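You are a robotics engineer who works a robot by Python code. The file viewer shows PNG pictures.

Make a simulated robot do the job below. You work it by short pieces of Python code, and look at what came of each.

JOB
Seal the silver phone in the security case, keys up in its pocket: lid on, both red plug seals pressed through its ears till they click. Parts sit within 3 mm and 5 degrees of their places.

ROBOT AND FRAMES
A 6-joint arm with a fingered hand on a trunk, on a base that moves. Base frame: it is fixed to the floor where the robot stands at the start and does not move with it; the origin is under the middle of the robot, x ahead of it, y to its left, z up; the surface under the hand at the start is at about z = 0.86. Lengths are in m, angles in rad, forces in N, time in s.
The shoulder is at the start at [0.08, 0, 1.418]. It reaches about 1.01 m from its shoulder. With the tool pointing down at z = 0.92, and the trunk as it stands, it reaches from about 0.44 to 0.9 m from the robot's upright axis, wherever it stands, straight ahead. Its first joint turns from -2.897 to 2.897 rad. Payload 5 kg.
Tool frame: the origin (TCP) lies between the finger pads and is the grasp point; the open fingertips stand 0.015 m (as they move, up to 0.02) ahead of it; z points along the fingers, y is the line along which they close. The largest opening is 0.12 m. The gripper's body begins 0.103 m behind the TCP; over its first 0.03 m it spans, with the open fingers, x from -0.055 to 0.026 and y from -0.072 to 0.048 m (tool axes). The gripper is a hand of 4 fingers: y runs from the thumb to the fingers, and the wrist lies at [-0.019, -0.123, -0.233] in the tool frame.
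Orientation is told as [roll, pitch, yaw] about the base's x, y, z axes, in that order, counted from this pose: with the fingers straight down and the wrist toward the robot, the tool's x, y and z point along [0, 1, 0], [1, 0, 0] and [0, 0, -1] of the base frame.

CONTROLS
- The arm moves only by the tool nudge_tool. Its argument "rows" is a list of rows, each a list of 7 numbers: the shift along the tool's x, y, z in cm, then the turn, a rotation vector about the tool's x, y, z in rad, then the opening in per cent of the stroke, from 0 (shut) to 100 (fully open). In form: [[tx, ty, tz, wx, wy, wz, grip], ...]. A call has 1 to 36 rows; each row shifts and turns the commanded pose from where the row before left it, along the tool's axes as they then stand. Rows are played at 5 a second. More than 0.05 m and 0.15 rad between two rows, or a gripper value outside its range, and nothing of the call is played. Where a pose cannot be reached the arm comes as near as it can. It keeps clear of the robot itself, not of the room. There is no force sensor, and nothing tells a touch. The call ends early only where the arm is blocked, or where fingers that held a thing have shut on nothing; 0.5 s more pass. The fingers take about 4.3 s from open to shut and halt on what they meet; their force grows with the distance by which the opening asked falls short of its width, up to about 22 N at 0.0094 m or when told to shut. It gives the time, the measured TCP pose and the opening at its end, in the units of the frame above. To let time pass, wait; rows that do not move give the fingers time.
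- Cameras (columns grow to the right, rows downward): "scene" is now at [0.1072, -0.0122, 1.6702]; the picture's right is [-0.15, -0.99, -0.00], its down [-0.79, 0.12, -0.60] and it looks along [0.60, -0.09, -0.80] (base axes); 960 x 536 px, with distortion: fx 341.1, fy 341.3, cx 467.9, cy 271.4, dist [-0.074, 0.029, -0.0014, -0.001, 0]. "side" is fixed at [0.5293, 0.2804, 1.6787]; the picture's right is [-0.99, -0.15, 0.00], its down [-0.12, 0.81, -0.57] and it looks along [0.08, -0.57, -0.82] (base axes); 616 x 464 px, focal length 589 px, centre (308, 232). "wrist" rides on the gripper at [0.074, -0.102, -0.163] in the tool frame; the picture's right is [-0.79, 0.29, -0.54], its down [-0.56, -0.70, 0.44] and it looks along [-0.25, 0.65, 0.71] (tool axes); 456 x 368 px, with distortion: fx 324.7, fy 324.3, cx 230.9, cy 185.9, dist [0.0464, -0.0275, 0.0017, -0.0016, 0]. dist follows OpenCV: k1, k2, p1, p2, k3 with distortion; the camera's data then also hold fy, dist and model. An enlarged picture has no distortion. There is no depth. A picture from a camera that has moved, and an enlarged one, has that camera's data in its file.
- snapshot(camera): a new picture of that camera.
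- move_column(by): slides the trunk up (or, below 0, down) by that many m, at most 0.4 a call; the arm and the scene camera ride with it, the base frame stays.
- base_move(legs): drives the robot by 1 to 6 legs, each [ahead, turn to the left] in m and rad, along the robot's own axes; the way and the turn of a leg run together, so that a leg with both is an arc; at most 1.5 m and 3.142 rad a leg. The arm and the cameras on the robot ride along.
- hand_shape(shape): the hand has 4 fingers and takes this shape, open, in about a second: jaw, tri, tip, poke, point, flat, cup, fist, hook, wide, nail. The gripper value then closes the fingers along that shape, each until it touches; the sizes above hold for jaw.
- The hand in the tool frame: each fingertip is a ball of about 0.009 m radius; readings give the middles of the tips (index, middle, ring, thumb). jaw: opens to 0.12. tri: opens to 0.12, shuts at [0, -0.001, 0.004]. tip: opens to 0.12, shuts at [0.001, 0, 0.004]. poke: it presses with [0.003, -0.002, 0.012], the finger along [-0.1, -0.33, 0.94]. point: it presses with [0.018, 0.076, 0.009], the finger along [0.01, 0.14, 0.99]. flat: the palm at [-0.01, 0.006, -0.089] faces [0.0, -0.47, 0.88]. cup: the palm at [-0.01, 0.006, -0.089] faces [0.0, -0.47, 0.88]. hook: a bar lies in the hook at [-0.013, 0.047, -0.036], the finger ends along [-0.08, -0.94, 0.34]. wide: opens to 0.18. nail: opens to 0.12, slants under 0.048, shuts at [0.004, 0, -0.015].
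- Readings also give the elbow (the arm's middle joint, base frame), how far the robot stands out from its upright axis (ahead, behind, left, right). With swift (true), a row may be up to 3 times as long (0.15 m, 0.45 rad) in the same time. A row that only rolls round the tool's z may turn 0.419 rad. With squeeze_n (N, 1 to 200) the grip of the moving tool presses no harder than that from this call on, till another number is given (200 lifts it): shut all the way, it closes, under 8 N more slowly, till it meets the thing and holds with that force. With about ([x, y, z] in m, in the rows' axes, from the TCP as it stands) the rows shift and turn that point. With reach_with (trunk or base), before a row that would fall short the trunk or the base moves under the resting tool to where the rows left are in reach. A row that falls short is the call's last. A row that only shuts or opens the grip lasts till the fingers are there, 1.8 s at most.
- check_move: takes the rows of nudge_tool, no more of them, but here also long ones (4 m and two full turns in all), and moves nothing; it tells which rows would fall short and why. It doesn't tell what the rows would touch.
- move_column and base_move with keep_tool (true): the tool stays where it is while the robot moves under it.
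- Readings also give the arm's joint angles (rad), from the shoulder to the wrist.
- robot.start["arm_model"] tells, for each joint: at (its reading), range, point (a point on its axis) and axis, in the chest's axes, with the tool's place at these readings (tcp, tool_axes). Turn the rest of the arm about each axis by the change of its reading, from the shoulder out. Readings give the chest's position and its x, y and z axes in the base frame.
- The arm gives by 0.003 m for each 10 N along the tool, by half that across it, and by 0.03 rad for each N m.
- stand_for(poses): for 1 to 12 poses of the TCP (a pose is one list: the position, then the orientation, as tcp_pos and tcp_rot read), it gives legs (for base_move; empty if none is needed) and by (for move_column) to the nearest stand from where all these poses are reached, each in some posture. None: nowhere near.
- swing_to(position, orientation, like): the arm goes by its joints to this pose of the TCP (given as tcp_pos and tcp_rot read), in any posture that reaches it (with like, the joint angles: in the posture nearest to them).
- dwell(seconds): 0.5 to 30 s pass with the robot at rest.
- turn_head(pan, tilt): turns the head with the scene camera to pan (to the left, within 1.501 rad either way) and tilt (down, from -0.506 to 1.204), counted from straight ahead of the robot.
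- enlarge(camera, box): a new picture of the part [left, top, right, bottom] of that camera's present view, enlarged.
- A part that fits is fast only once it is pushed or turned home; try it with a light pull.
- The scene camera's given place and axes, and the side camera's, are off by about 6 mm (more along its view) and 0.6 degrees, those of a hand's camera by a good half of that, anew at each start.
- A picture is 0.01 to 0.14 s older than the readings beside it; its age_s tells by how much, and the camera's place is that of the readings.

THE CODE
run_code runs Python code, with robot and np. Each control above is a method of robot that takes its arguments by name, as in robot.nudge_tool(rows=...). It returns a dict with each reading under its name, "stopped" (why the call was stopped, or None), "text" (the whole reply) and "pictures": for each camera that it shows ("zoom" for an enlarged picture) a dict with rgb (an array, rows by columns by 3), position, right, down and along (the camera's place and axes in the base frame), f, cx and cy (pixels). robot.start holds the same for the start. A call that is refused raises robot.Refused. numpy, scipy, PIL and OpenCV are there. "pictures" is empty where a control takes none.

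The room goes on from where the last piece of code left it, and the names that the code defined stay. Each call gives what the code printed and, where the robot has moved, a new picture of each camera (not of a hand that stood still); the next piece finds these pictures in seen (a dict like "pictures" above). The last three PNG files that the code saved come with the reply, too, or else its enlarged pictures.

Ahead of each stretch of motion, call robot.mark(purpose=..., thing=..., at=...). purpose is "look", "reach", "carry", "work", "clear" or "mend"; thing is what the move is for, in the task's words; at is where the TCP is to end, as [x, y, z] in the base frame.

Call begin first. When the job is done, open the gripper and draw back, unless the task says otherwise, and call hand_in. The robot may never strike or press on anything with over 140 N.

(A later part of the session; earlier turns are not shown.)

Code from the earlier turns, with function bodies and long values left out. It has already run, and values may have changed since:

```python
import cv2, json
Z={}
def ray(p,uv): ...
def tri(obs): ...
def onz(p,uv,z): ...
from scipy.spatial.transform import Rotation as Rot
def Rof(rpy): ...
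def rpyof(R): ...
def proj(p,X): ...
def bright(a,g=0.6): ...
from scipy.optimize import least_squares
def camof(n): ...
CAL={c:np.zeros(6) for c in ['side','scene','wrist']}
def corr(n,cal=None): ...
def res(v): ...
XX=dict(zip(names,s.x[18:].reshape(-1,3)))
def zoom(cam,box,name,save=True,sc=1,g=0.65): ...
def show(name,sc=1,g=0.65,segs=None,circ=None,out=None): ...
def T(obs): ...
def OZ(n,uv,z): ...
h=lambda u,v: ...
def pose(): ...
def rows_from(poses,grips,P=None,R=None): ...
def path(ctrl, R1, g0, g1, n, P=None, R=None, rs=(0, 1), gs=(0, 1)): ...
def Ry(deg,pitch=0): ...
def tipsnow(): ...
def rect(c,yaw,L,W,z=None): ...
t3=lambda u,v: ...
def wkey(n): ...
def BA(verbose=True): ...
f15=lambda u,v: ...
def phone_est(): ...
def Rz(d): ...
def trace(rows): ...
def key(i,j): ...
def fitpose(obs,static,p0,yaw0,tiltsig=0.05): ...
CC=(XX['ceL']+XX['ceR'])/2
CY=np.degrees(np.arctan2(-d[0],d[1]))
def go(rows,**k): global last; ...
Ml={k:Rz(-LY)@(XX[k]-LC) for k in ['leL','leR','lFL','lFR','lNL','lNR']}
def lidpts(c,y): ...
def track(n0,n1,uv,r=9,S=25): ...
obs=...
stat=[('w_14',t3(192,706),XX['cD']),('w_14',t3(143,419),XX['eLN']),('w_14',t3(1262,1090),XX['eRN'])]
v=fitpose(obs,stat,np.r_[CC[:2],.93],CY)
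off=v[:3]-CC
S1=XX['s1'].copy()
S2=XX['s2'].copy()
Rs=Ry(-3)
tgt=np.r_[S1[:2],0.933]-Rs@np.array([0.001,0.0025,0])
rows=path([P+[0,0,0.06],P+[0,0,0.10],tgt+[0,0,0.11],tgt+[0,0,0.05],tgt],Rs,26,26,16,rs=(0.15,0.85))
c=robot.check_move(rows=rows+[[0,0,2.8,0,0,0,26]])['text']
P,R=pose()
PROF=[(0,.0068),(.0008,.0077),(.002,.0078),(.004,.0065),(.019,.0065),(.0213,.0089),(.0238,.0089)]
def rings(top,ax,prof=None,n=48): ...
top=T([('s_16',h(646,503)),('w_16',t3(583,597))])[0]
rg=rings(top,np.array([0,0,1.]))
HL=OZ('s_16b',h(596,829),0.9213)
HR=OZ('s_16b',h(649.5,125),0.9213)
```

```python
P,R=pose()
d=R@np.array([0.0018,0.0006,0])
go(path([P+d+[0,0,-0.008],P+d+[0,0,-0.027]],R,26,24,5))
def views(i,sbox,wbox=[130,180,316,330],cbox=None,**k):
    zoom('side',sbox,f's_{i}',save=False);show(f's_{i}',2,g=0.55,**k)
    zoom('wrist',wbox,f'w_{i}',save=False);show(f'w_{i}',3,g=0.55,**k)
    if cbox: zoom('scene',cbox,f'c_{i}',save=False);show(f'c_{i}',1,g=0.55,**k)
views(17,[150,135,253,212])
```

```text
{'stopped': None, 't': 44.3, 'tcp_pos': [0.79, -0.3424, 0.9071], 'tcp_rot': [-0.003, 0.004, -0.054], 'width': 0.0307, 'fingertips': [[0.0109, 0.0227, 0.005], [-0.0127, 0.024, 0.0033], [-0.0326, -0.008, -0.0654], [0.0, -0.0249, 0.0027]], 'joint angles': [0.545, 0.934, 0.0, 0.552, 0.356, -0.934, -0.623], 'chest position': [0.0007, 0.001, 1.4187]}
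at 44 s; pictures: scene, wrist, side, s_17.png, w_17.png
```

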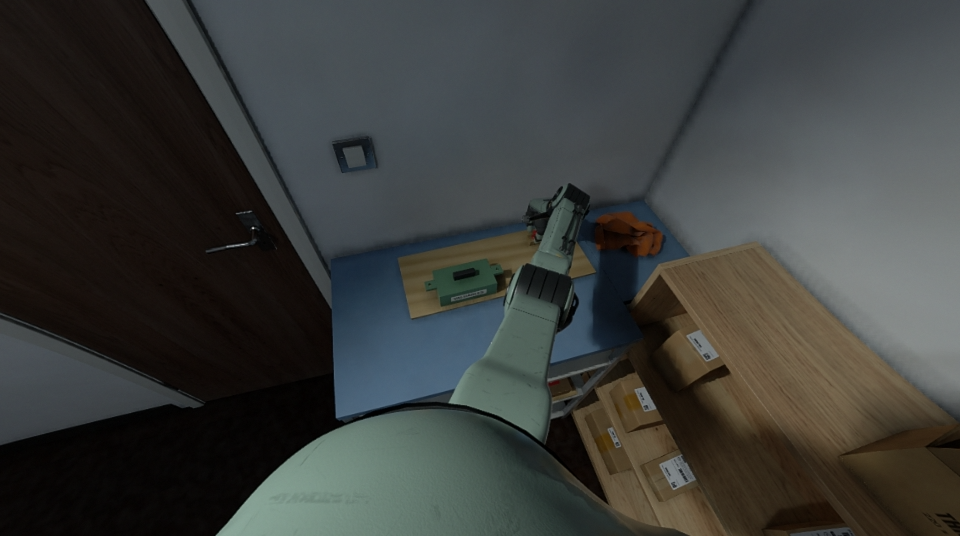

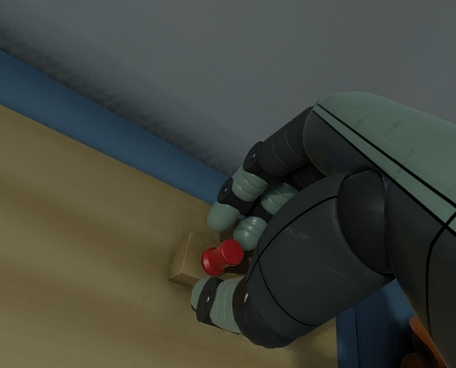

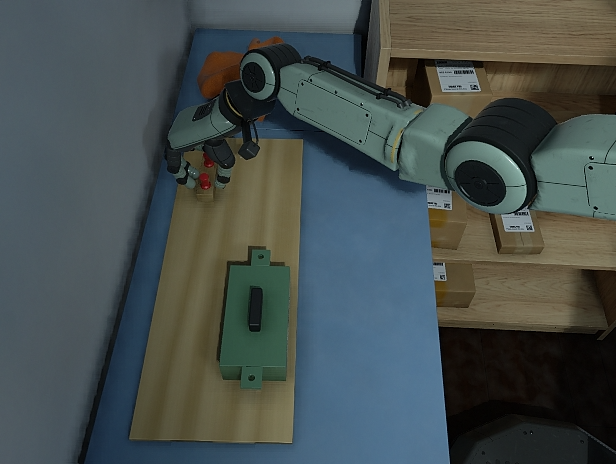

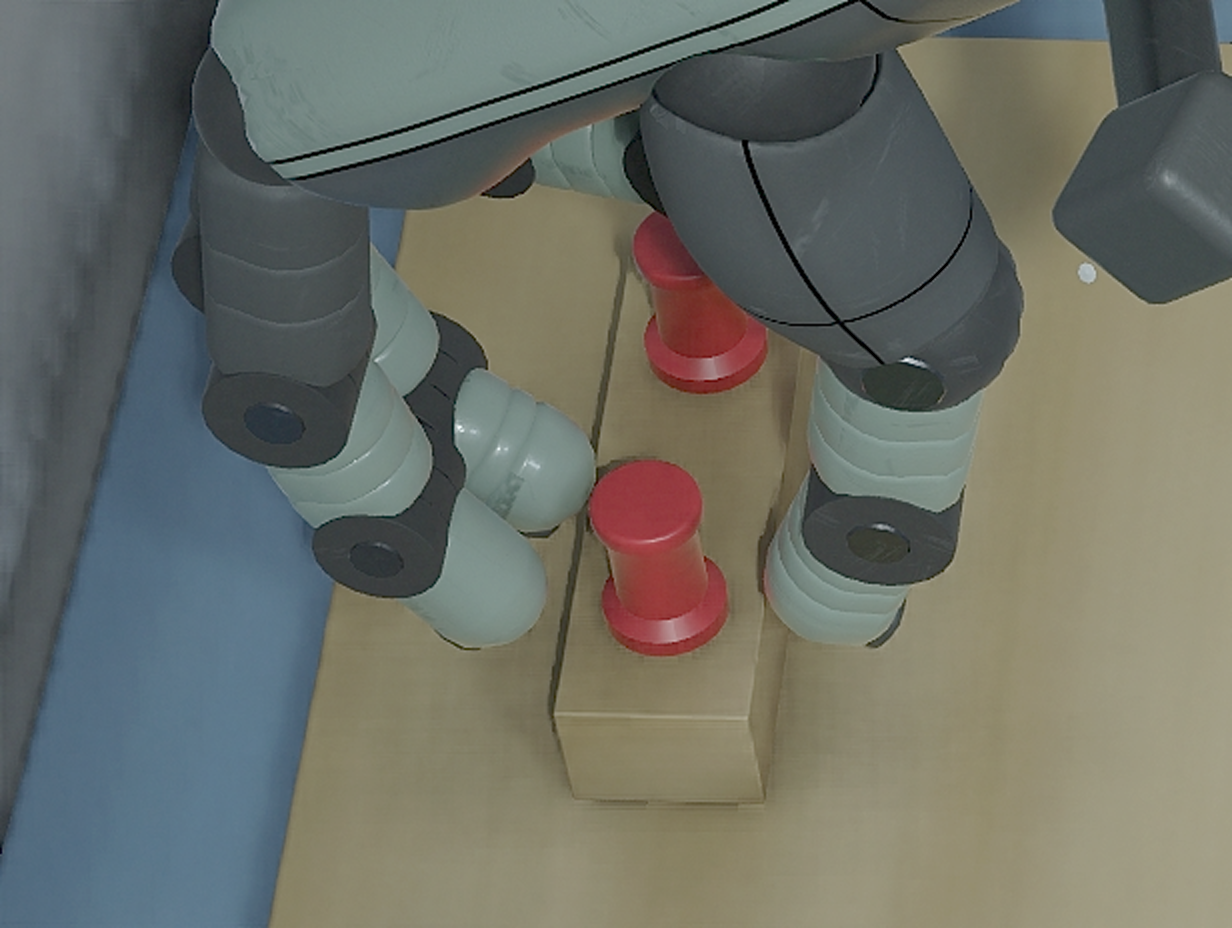

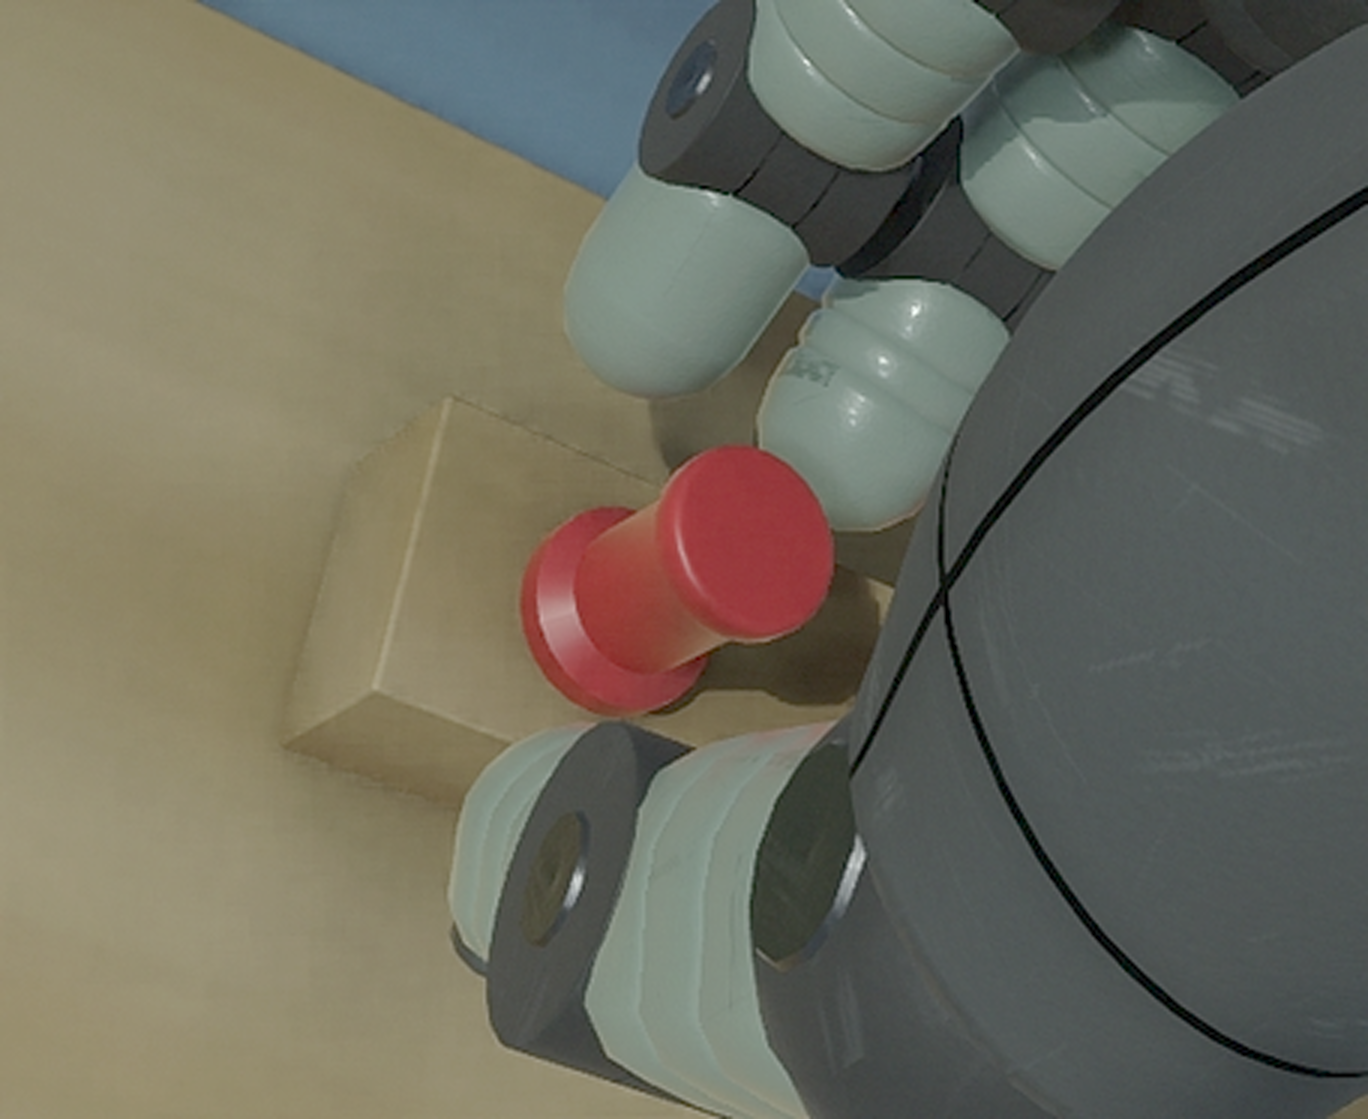

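```python
P,R=pose()
X,e=T([('s_17',h(646,503)),('w_17',t3(753,539))]);q=R.T@(X-P);print(q,e)
if abs(q[0]-0.0012)<0.0015 and abs(q[1]-0.001)<0.002:
    go([[0,0,0,0,0,0,0]],squeeze_n=12)
    views(18,[150,135,253,212])
```

```text
[ 0.0007  0.0005 -0.0066] [0.3, 0.3]
{'stopped': None, 't': 46.4, 'tcp_pos': [0.7902, -0.3427, 0.9072], 'tcp_rot': [-0.005, 0.004, -0.054], 'width': 0.0039, 'fingertips': [[0.0106, 0.0091, 0.0044], [-0.0108, 0.0104, 0.0056], [-0.0328, -0.0084, -0.0722], [0.0009, -0.0122, 0.0029]], 'joint angles': [0.545, 0.932, 0.0, 0.555, 0.356, -0.934, -0.623], 'chest position': [0.0008, 0.001, 1.4187]}
at 46 s; pictures: scene, wrist, side, s_18.png, w_18.png
```

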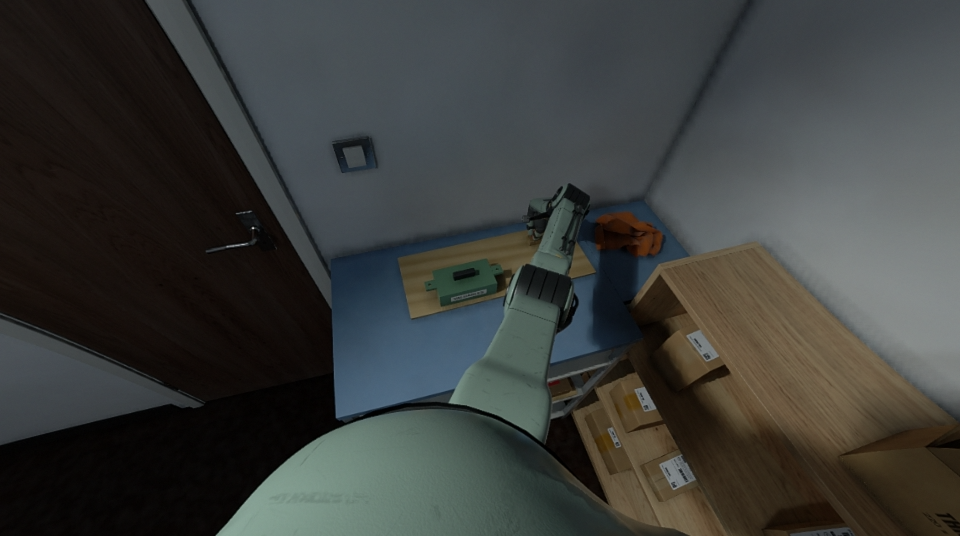

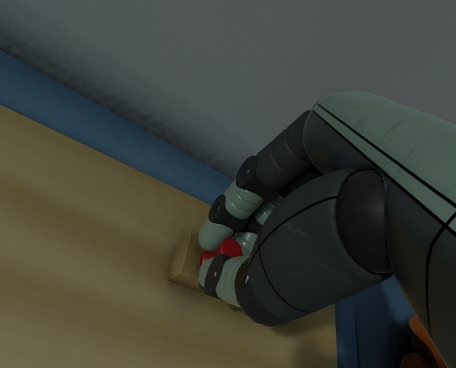

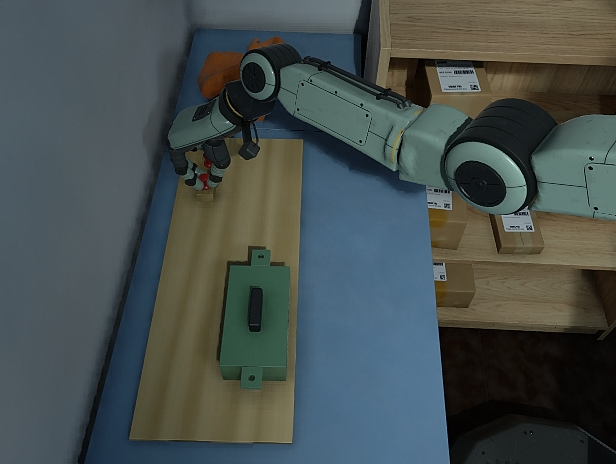

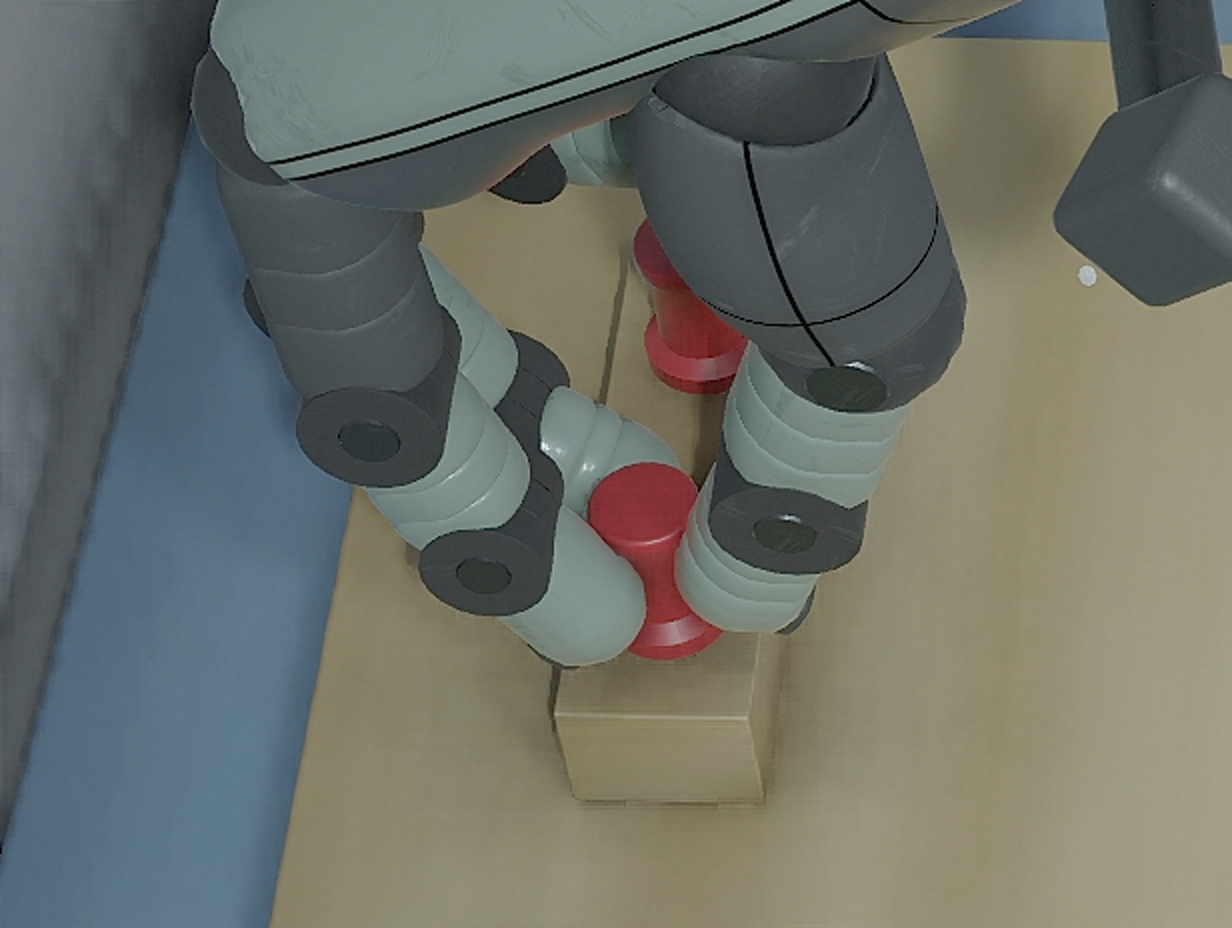

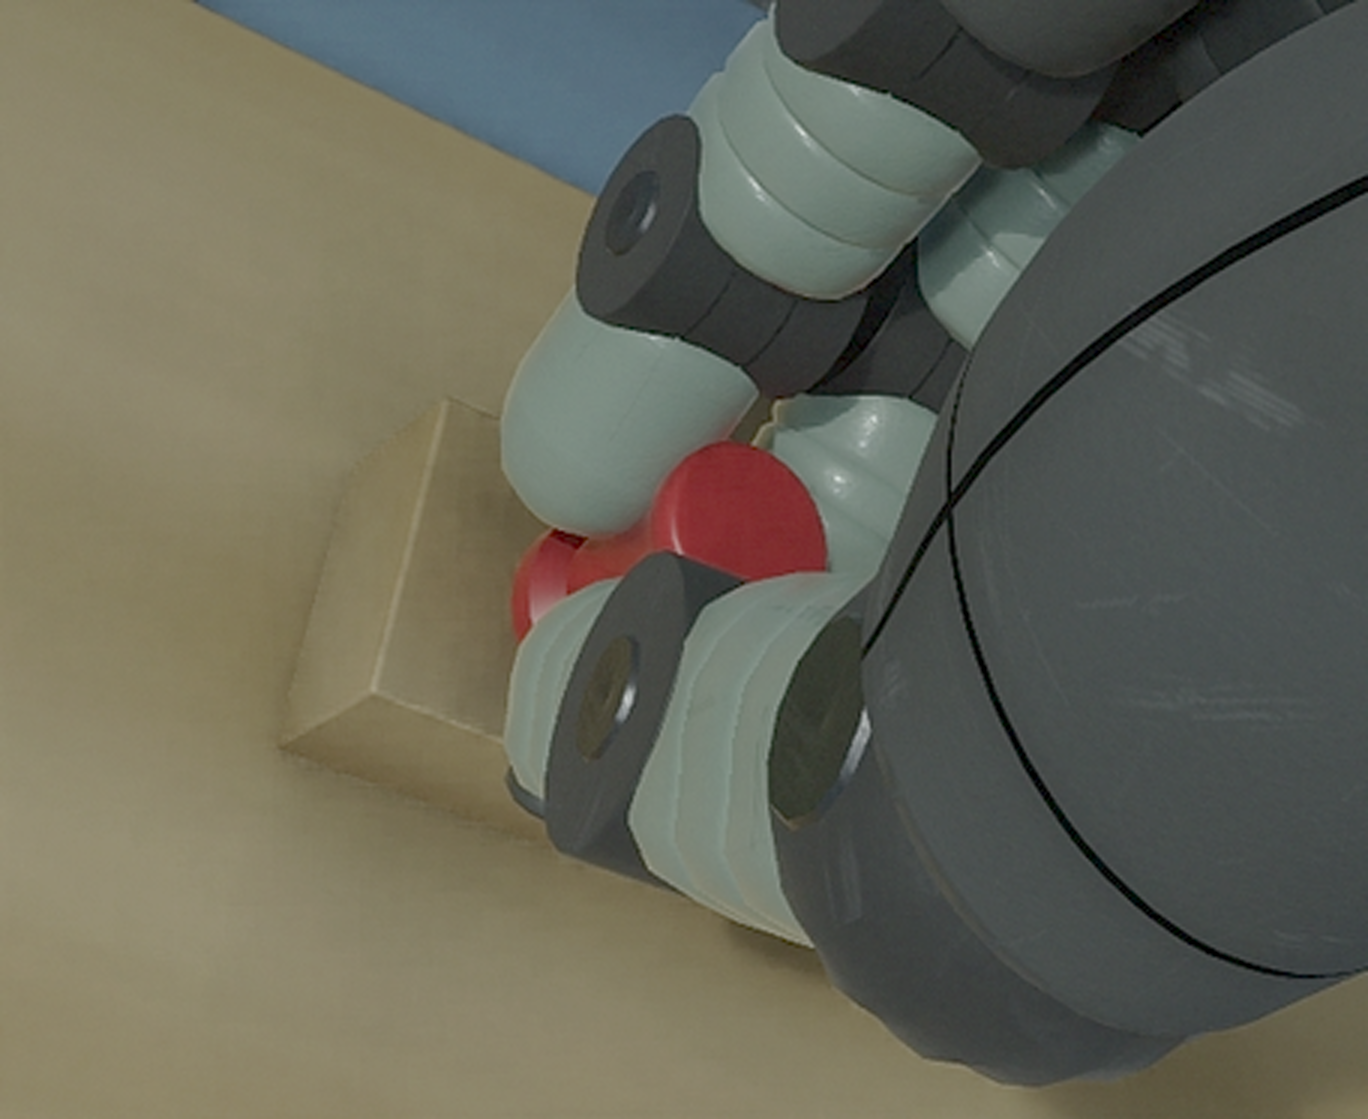

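```python
HL=np.array([0.639,-0.0048,0.921]);HR=np.array([0.6635,-0.1946,0.921])
robot.mark(purpose='carry',thing='first red plug seal',at=[0.639,-0.005,0.945])
P,R=pose()
go(path([P+[0,0,0.05]],R,0,0,7))
views(19,[150,120,253,197],cbox=[500,200,580,245])
```

```text
{'stopped': None, 't': 48.1, 'tcp_pos': [0.79, -0.3435, 0.9553], 'tcp_rot': [-0.003, 0.006, -0.054], 'width': 0.0033, 'fingertips': [[0.0106, 0.0091, 0.0044], [-0.0108, 0.0104, 0.0056], [-0.0323, -0.0045, -0.0776], [0.0009, -0.0122, 0.0029]], 'joint angles': [0.545, 0.906, 0.0, 0.756, 0.321, -1.1, -0.555], 'chest position': [0.0006, 0.0011, 1.4187]}
at 48 s; pictures: scene, wrist, side, s_19.png, w_19.png, c_19.png
```

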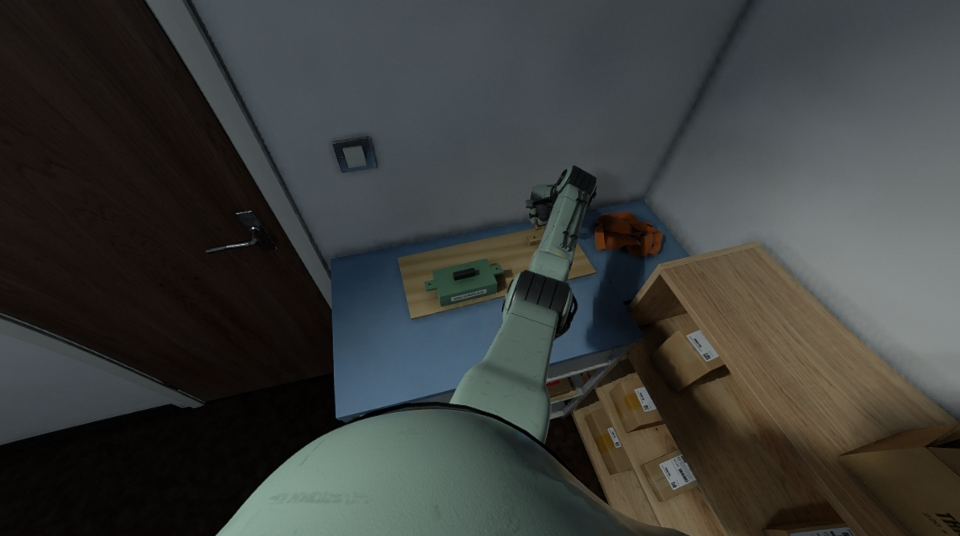

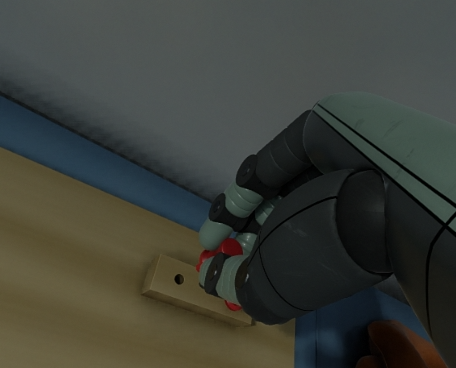

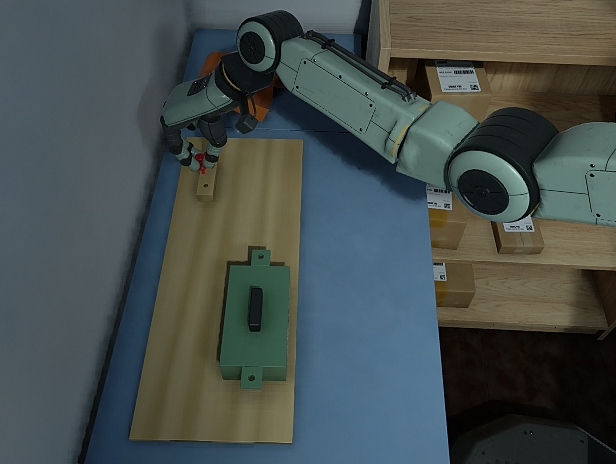

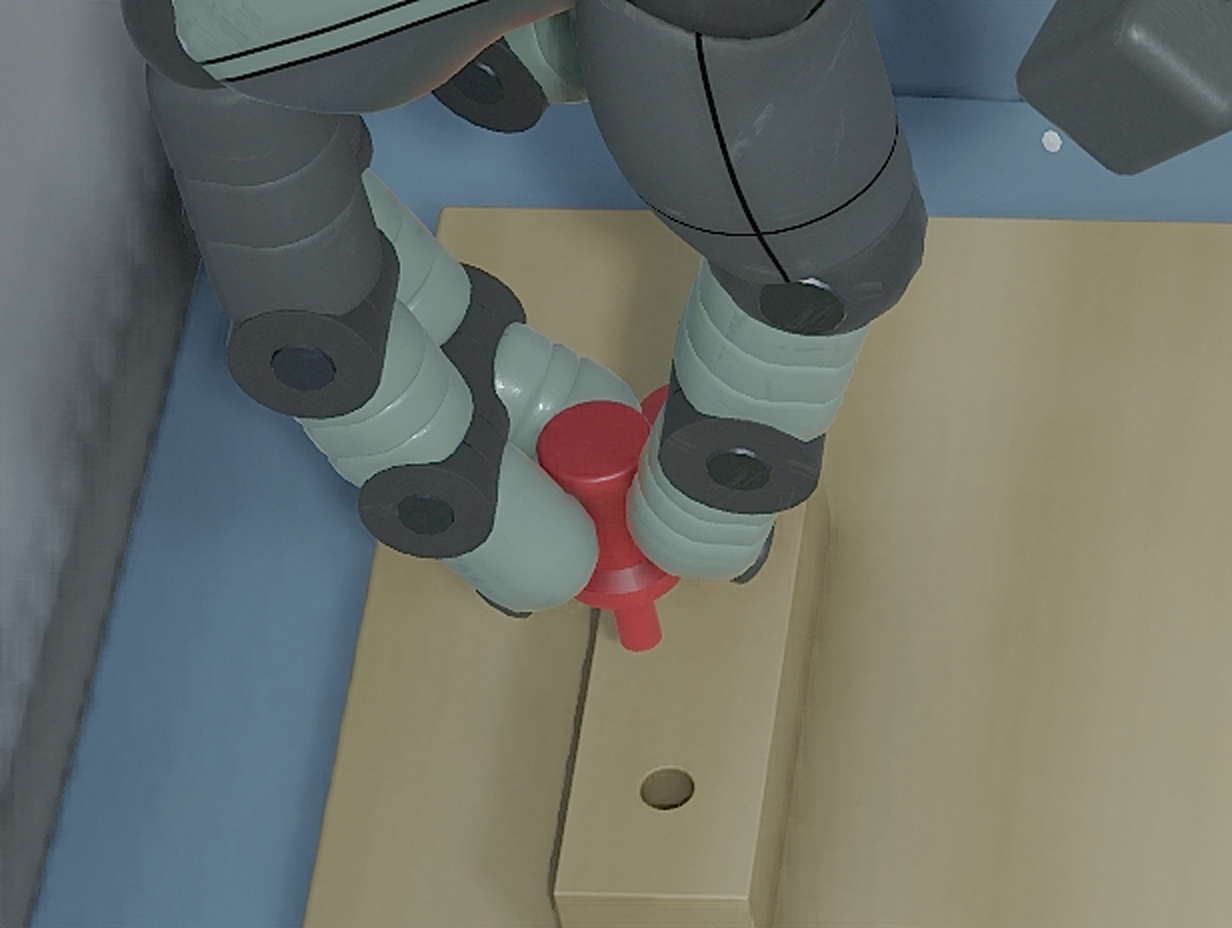

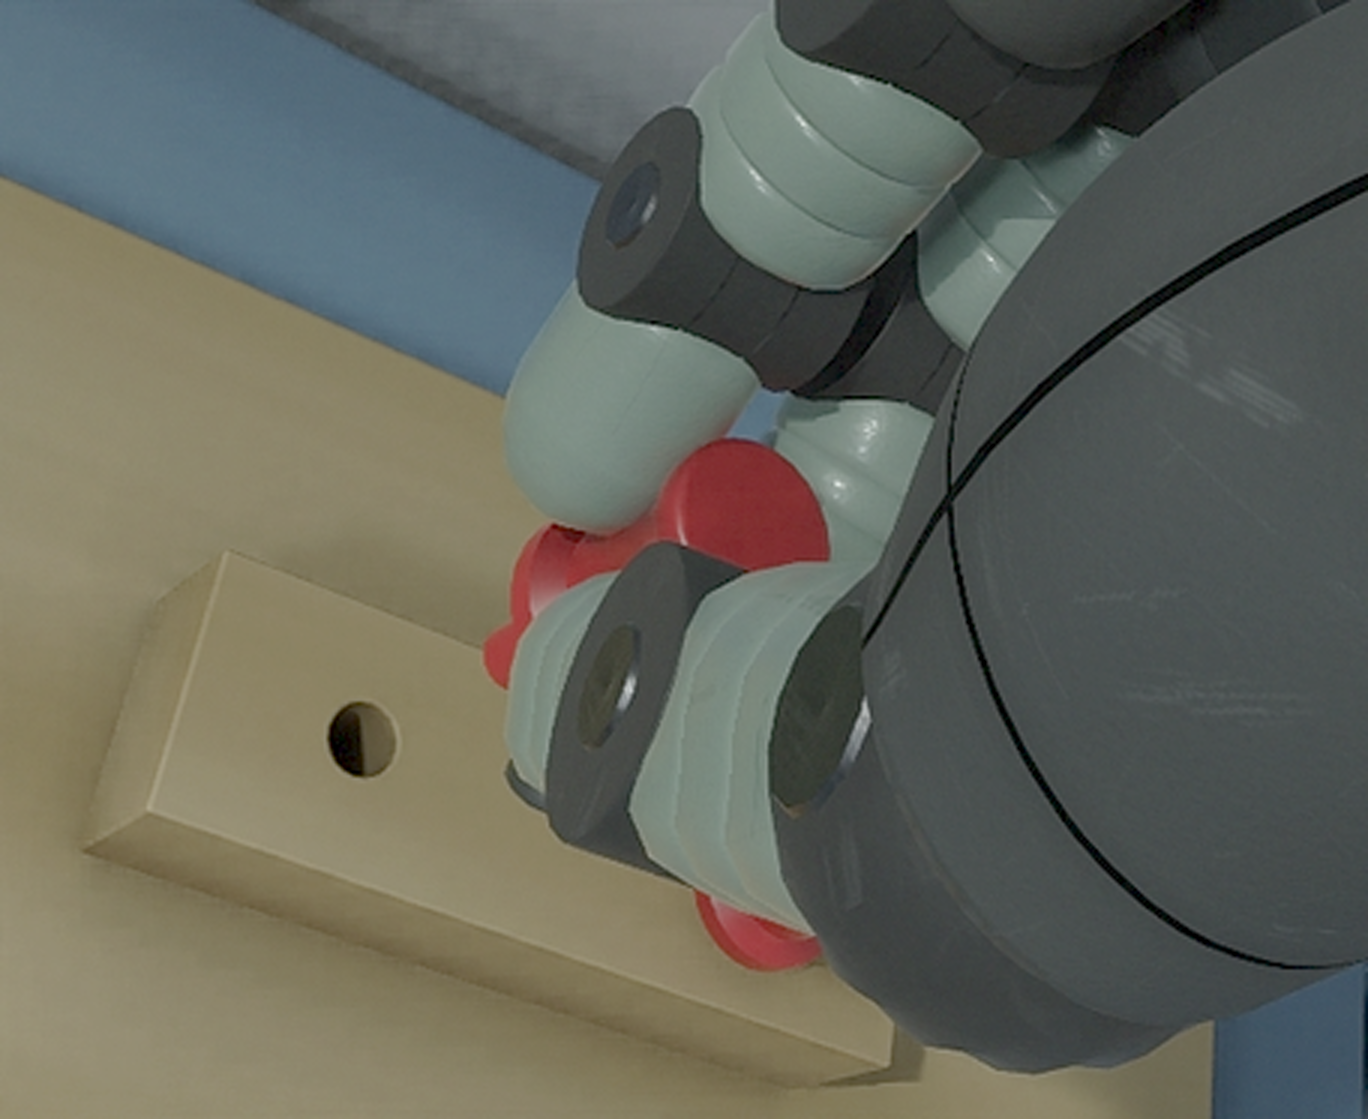

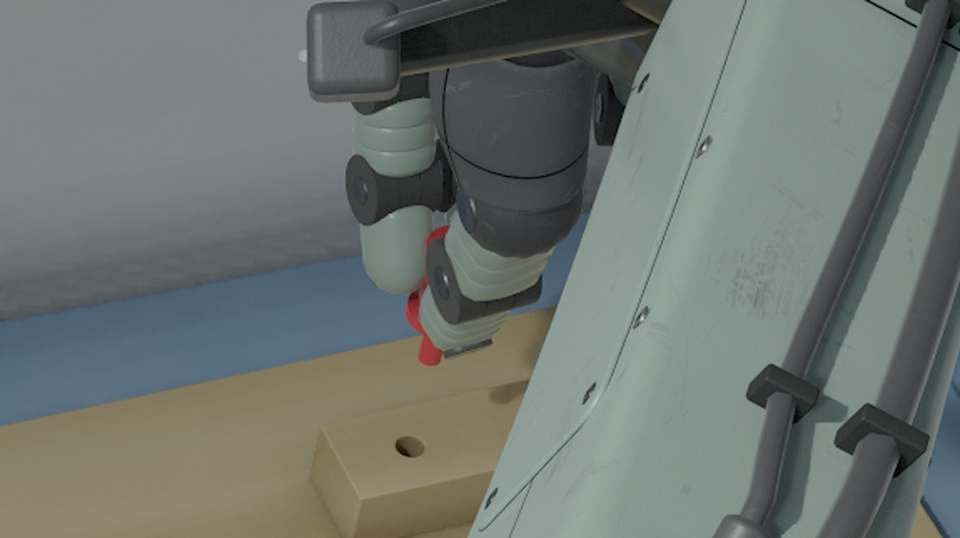

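```python
P,R=pose()
hole,e=T([('s_19',h(667.5,788)),('c_19',(409.5,446.5))]);print('hole',hole,e,T([('s_19',h(667.5,788)),('w_19',t3(364,739))]))
PROF=PROF[:7]+[(.0238,.003),(.04,.003)]
def redmask(n):
    a=cv2.GaussianBlur(Z[n]['rgb'].astype(np.float32),(0,0),0.7)
    return (a[...,0]-a[...,1])/(a[...,0]+a[...,1]+1)
def sealfit(obs,static,top0,L=None):
    # obs: (picture, pixel, 'top' or 'tip')
    def res(v):
        cal=dict(CAL);cal['wrist']=CAL['wrist']+v[6:];r=[v[6:]/np.r_[[.0007]*3,[.001]*3]]
        X={'top':v[:3],'tip':v[3:6]}
        for n,uv,k in obs:r.append((proj(corr(n,cal),X[k])[0][0]-uv)/0.8)
        for n,uv,Y in static:r.append((proj(corr(n,cal),Y)[0][0]-uv)/0.5)
        if L:r.append([(np.linalg.norm(v[:3]-v[3:6])-L)/0.0002])
        return np.concatenate(r)
    s=least_squares(res,np.r_[top0,top0-[0,0,.04],np.zeros(6)],x_scale=.001)
    top,tip=s.x[:3],s.x[3:6];ax=top-tip;l=np.linalg.norm(ax)
    print('top',top,'tip',tip,'len',l,'lean deg',np.degrees(ax[:2]/l),'res',np.round(s.fun,1))
    return top,tip,s.x[6:]
def showseal(ns,top,tip,wo,extra=[]):
    c0=CAL['wrist'].copy();CAL['wrist']=c0+wo
    rg=rings(top,top-tip,PROF[:8]+[(np.linalg.norm(top-tip),.003)])
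    for n in ns:show(n,{'s':2,'w':3,'c':1.5}[n[0]],segs=[rg[1],rg[6],rg[8]]+extra)
    CAL['wrist']=c0
top,tip,wo=sealfit([('s_19',h(595,441),'top'),('w_19',t3(752,532),'top'),('s_19',h(640.5,635),'tip'),('w_19',t3(510,657),'tip'),('c_19',(430,356),'tip')],[('w_19',t3(364,739),hole)],P)
print(R.T@(top-P),R.T@(tip-P))
showseal(['s_19','w_19','c_19'],top,tip,wo)
```

```text
hole [ 0.7908 -0.3426  0.8887] [0.2, 0.2] (array([ 0.7918, -0.3439,  0.8876]), [0.5, 0.5])
top [ 0.7913 -0.3434  0.9611] tip [ 0.7898 -0.3417  0.9237] len 0.03751137092642713 lean deg [ 2.3327 -2.6837] res [-1.1  0.2 -1.  -0.3 -0.8  0.2  0.6  0.8  0.8 -0.5  0.3 -0.   1.  -0.1 -0.8  0.4 -1.6  0.5]
[ 0.0001  0.0012 -0.0058] [ 0.0019 -0.0002  0.0316]
at 48 s; pictures: s_19.png, w_19.png, c_19.png
```

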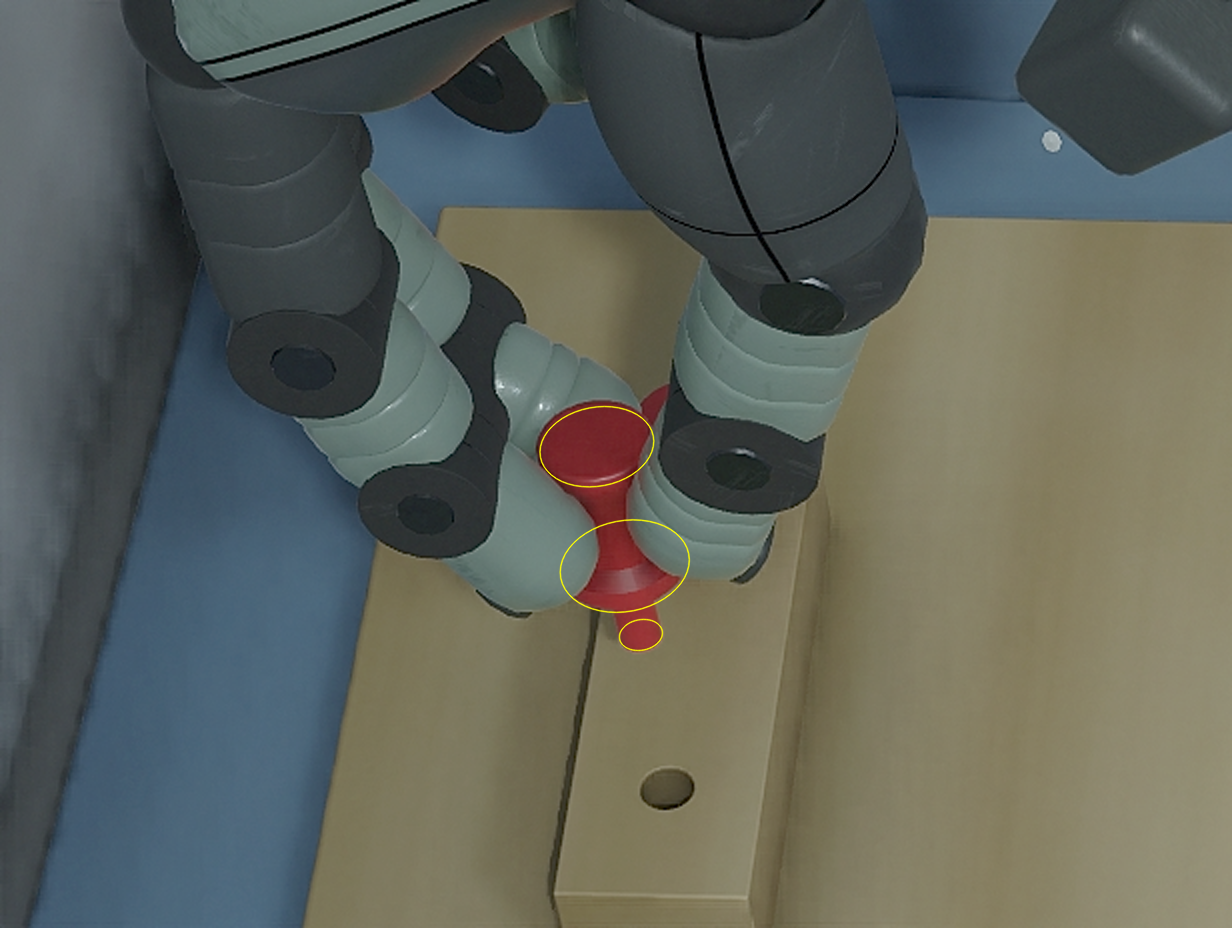

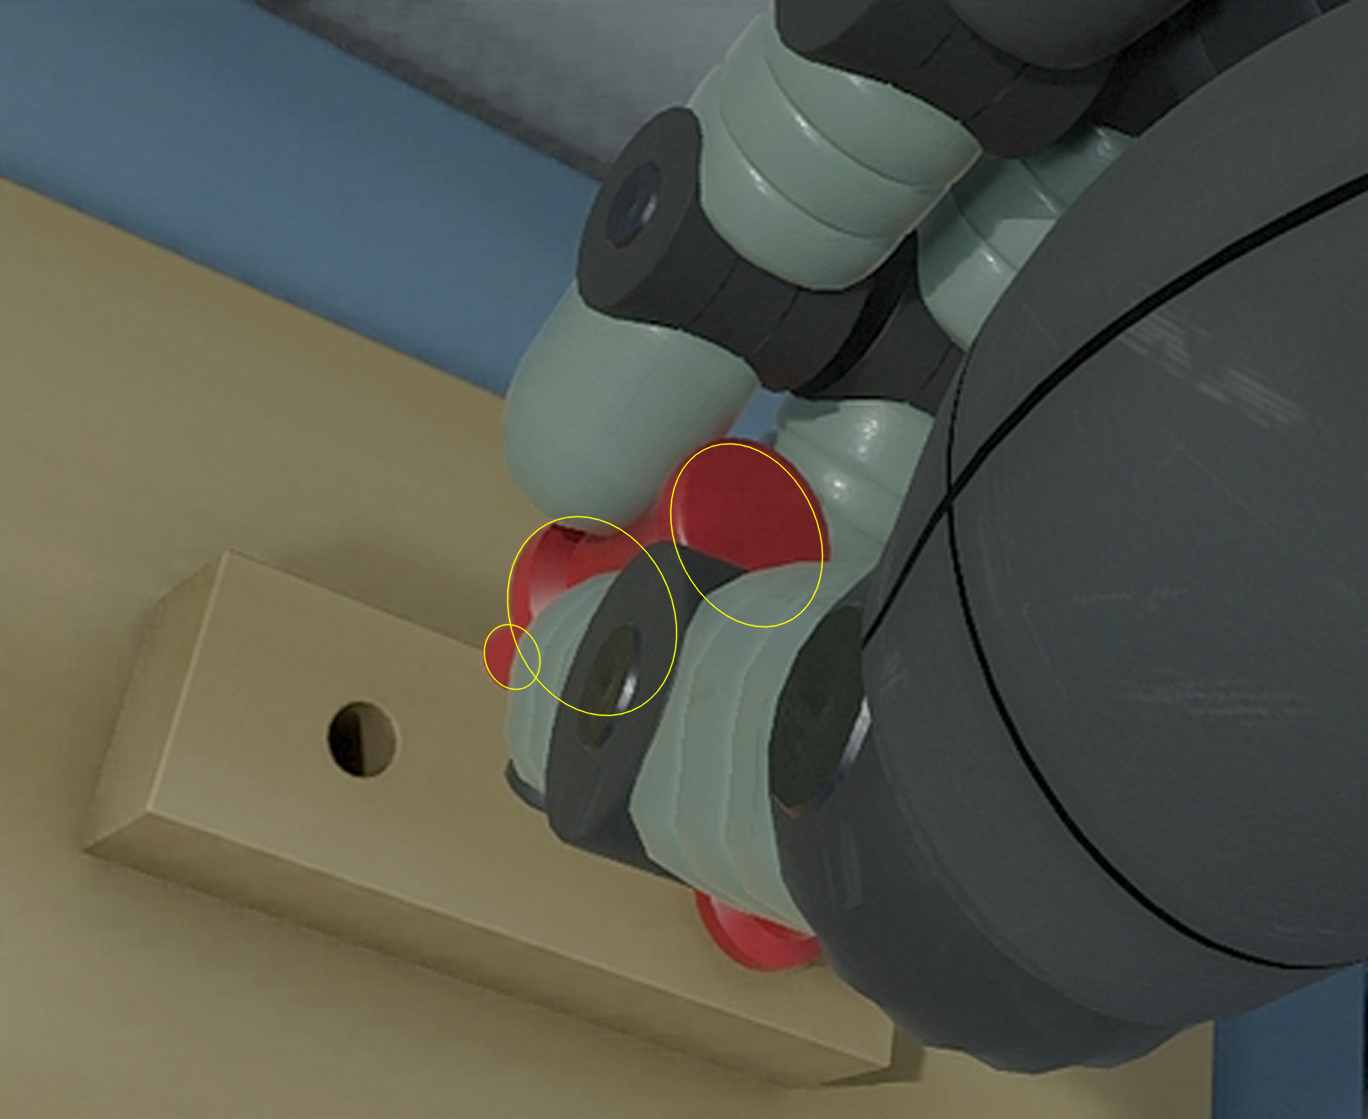

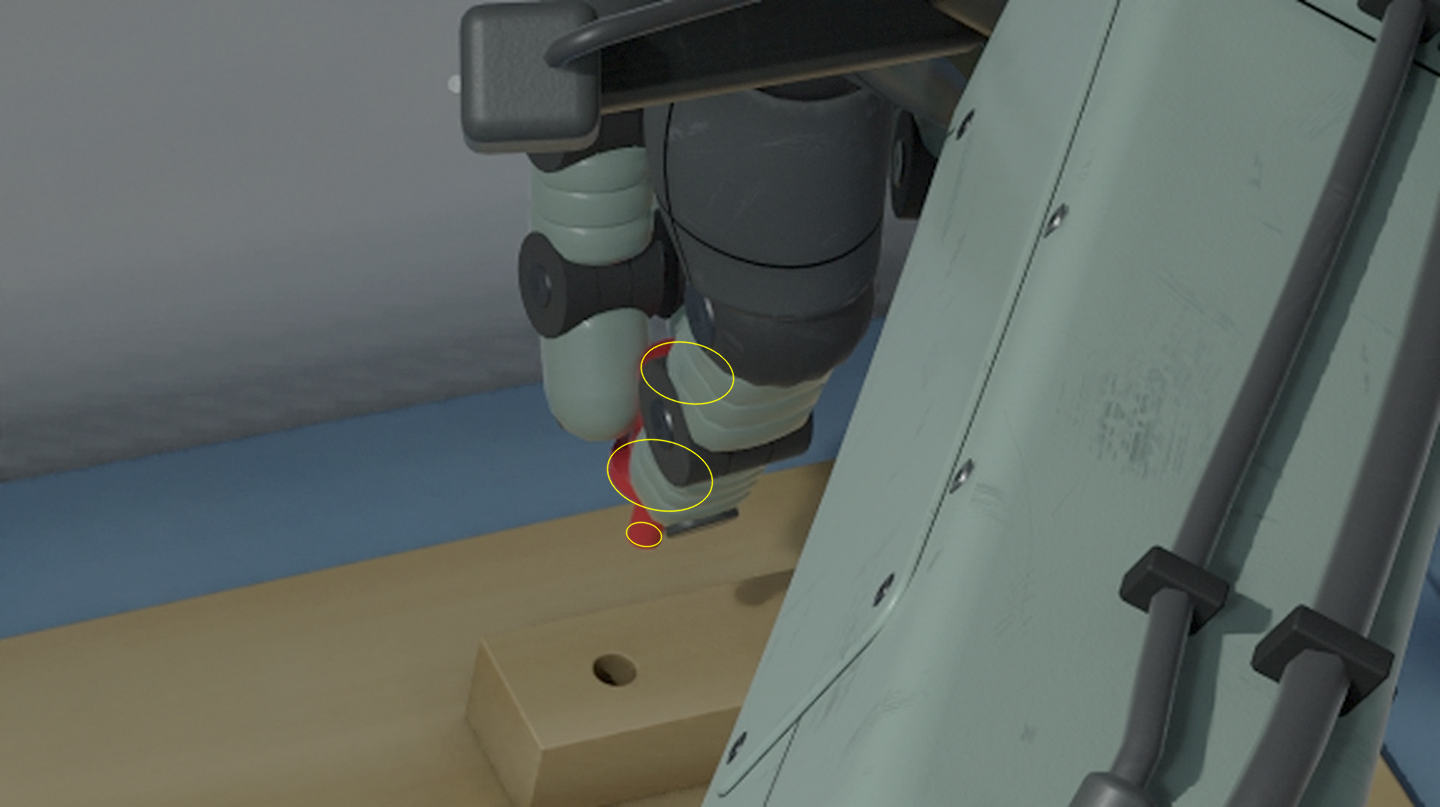

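```python
tipT=R.T@(tip-P);topT=R.T@(top-P);LS=0.0378
def plumb(yaw):
    R1=Ry(yaw);a=R1@(topT-tipT);a/=np.linalg.norm(a);w=np.cross(a,[0,0,1]);w*=np.arcsin(np.linalg.norm(w))/np.linalg.norm(w)
    return Rot.from_rotvec(w).as_matrix()@R1
R1=plumb(7);tgt=HL+[0,0,0.013]-R1@tipT
rows=path([P+[-0.01,0.02,0.06],tgt+[0.02,-0.06,0.09],tgt+[0,0,0.06],tgt],R1,0,0,18,rs=(0.1,0.85))
print(trace(rows));c=robot.check_move(rows=rows)['text'];print(c)
if c.startswith('every'):
    go(rows)
    views(20,[200,325,303,402])
```

```text
[[ 0.7894 -0.3423  0.9582]
 [ 0.787  -0.3373  0.9657]
 [ 0.7818 -0.3265  0.9754]
 [ 0.774  -0.31    0.9855]
 [ 0.7638 -0.2884  0.9952]
 [ 0.7518 -0.2626  1.0041]
 [ 0.7383 -0.2334  1.0119]
 [ 0.7238 -0.202   1.0184]
 [ 0.7089 -0.1692  1.0231]
 [ 0.694  -0.1362  1.0259]
 [ 0.6797 -0.1041  1.0262]
 [ 0.6664 -0.074   1.0237]
 [ 0.6549 -0.0471  1.0176]
 [ 0.6459 -0.0255  1.007 ]
 [ 0.6404 -0.0118  0.9924]
 [ 0.6384 -0.0065  0.9782]
 [ 0.6381 -0.0054  0.9688]
 [ 0.638  -0.0053  0.9657]]
every row is in reach
fingertips at the last pose, as now bent (base frame): [[0.644, 0.007, 0.962], [0.648, -0.015, 0.962], [0.632, -0.035, 1.046], [0.625, -0.006, 0.963]]
{'stopped': None, 't': 52.1, 'tcp_pos': [0.6375, -0.0032, 0.9662], 'tcp_rot': [-0.044, -0.043, 0.125], 'width': 0.0013, 'fingertips': [[0.0112, 0.0088, 0.0052], [-0.0115, 0.0094, 0.0048], [-0.0323, -0.0045, -0.0776], [0.0006, -0.0111, 0.0031]], 'joint angles': [0.072, 0.223, 0.0, 1.963, 0.089, -1.501, -0.185], 'chest position': [0.0007, 0.0012, 1.4187]}
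at 52 s; pictures: scene, wrist, side, s_20.png, w_20.png
```

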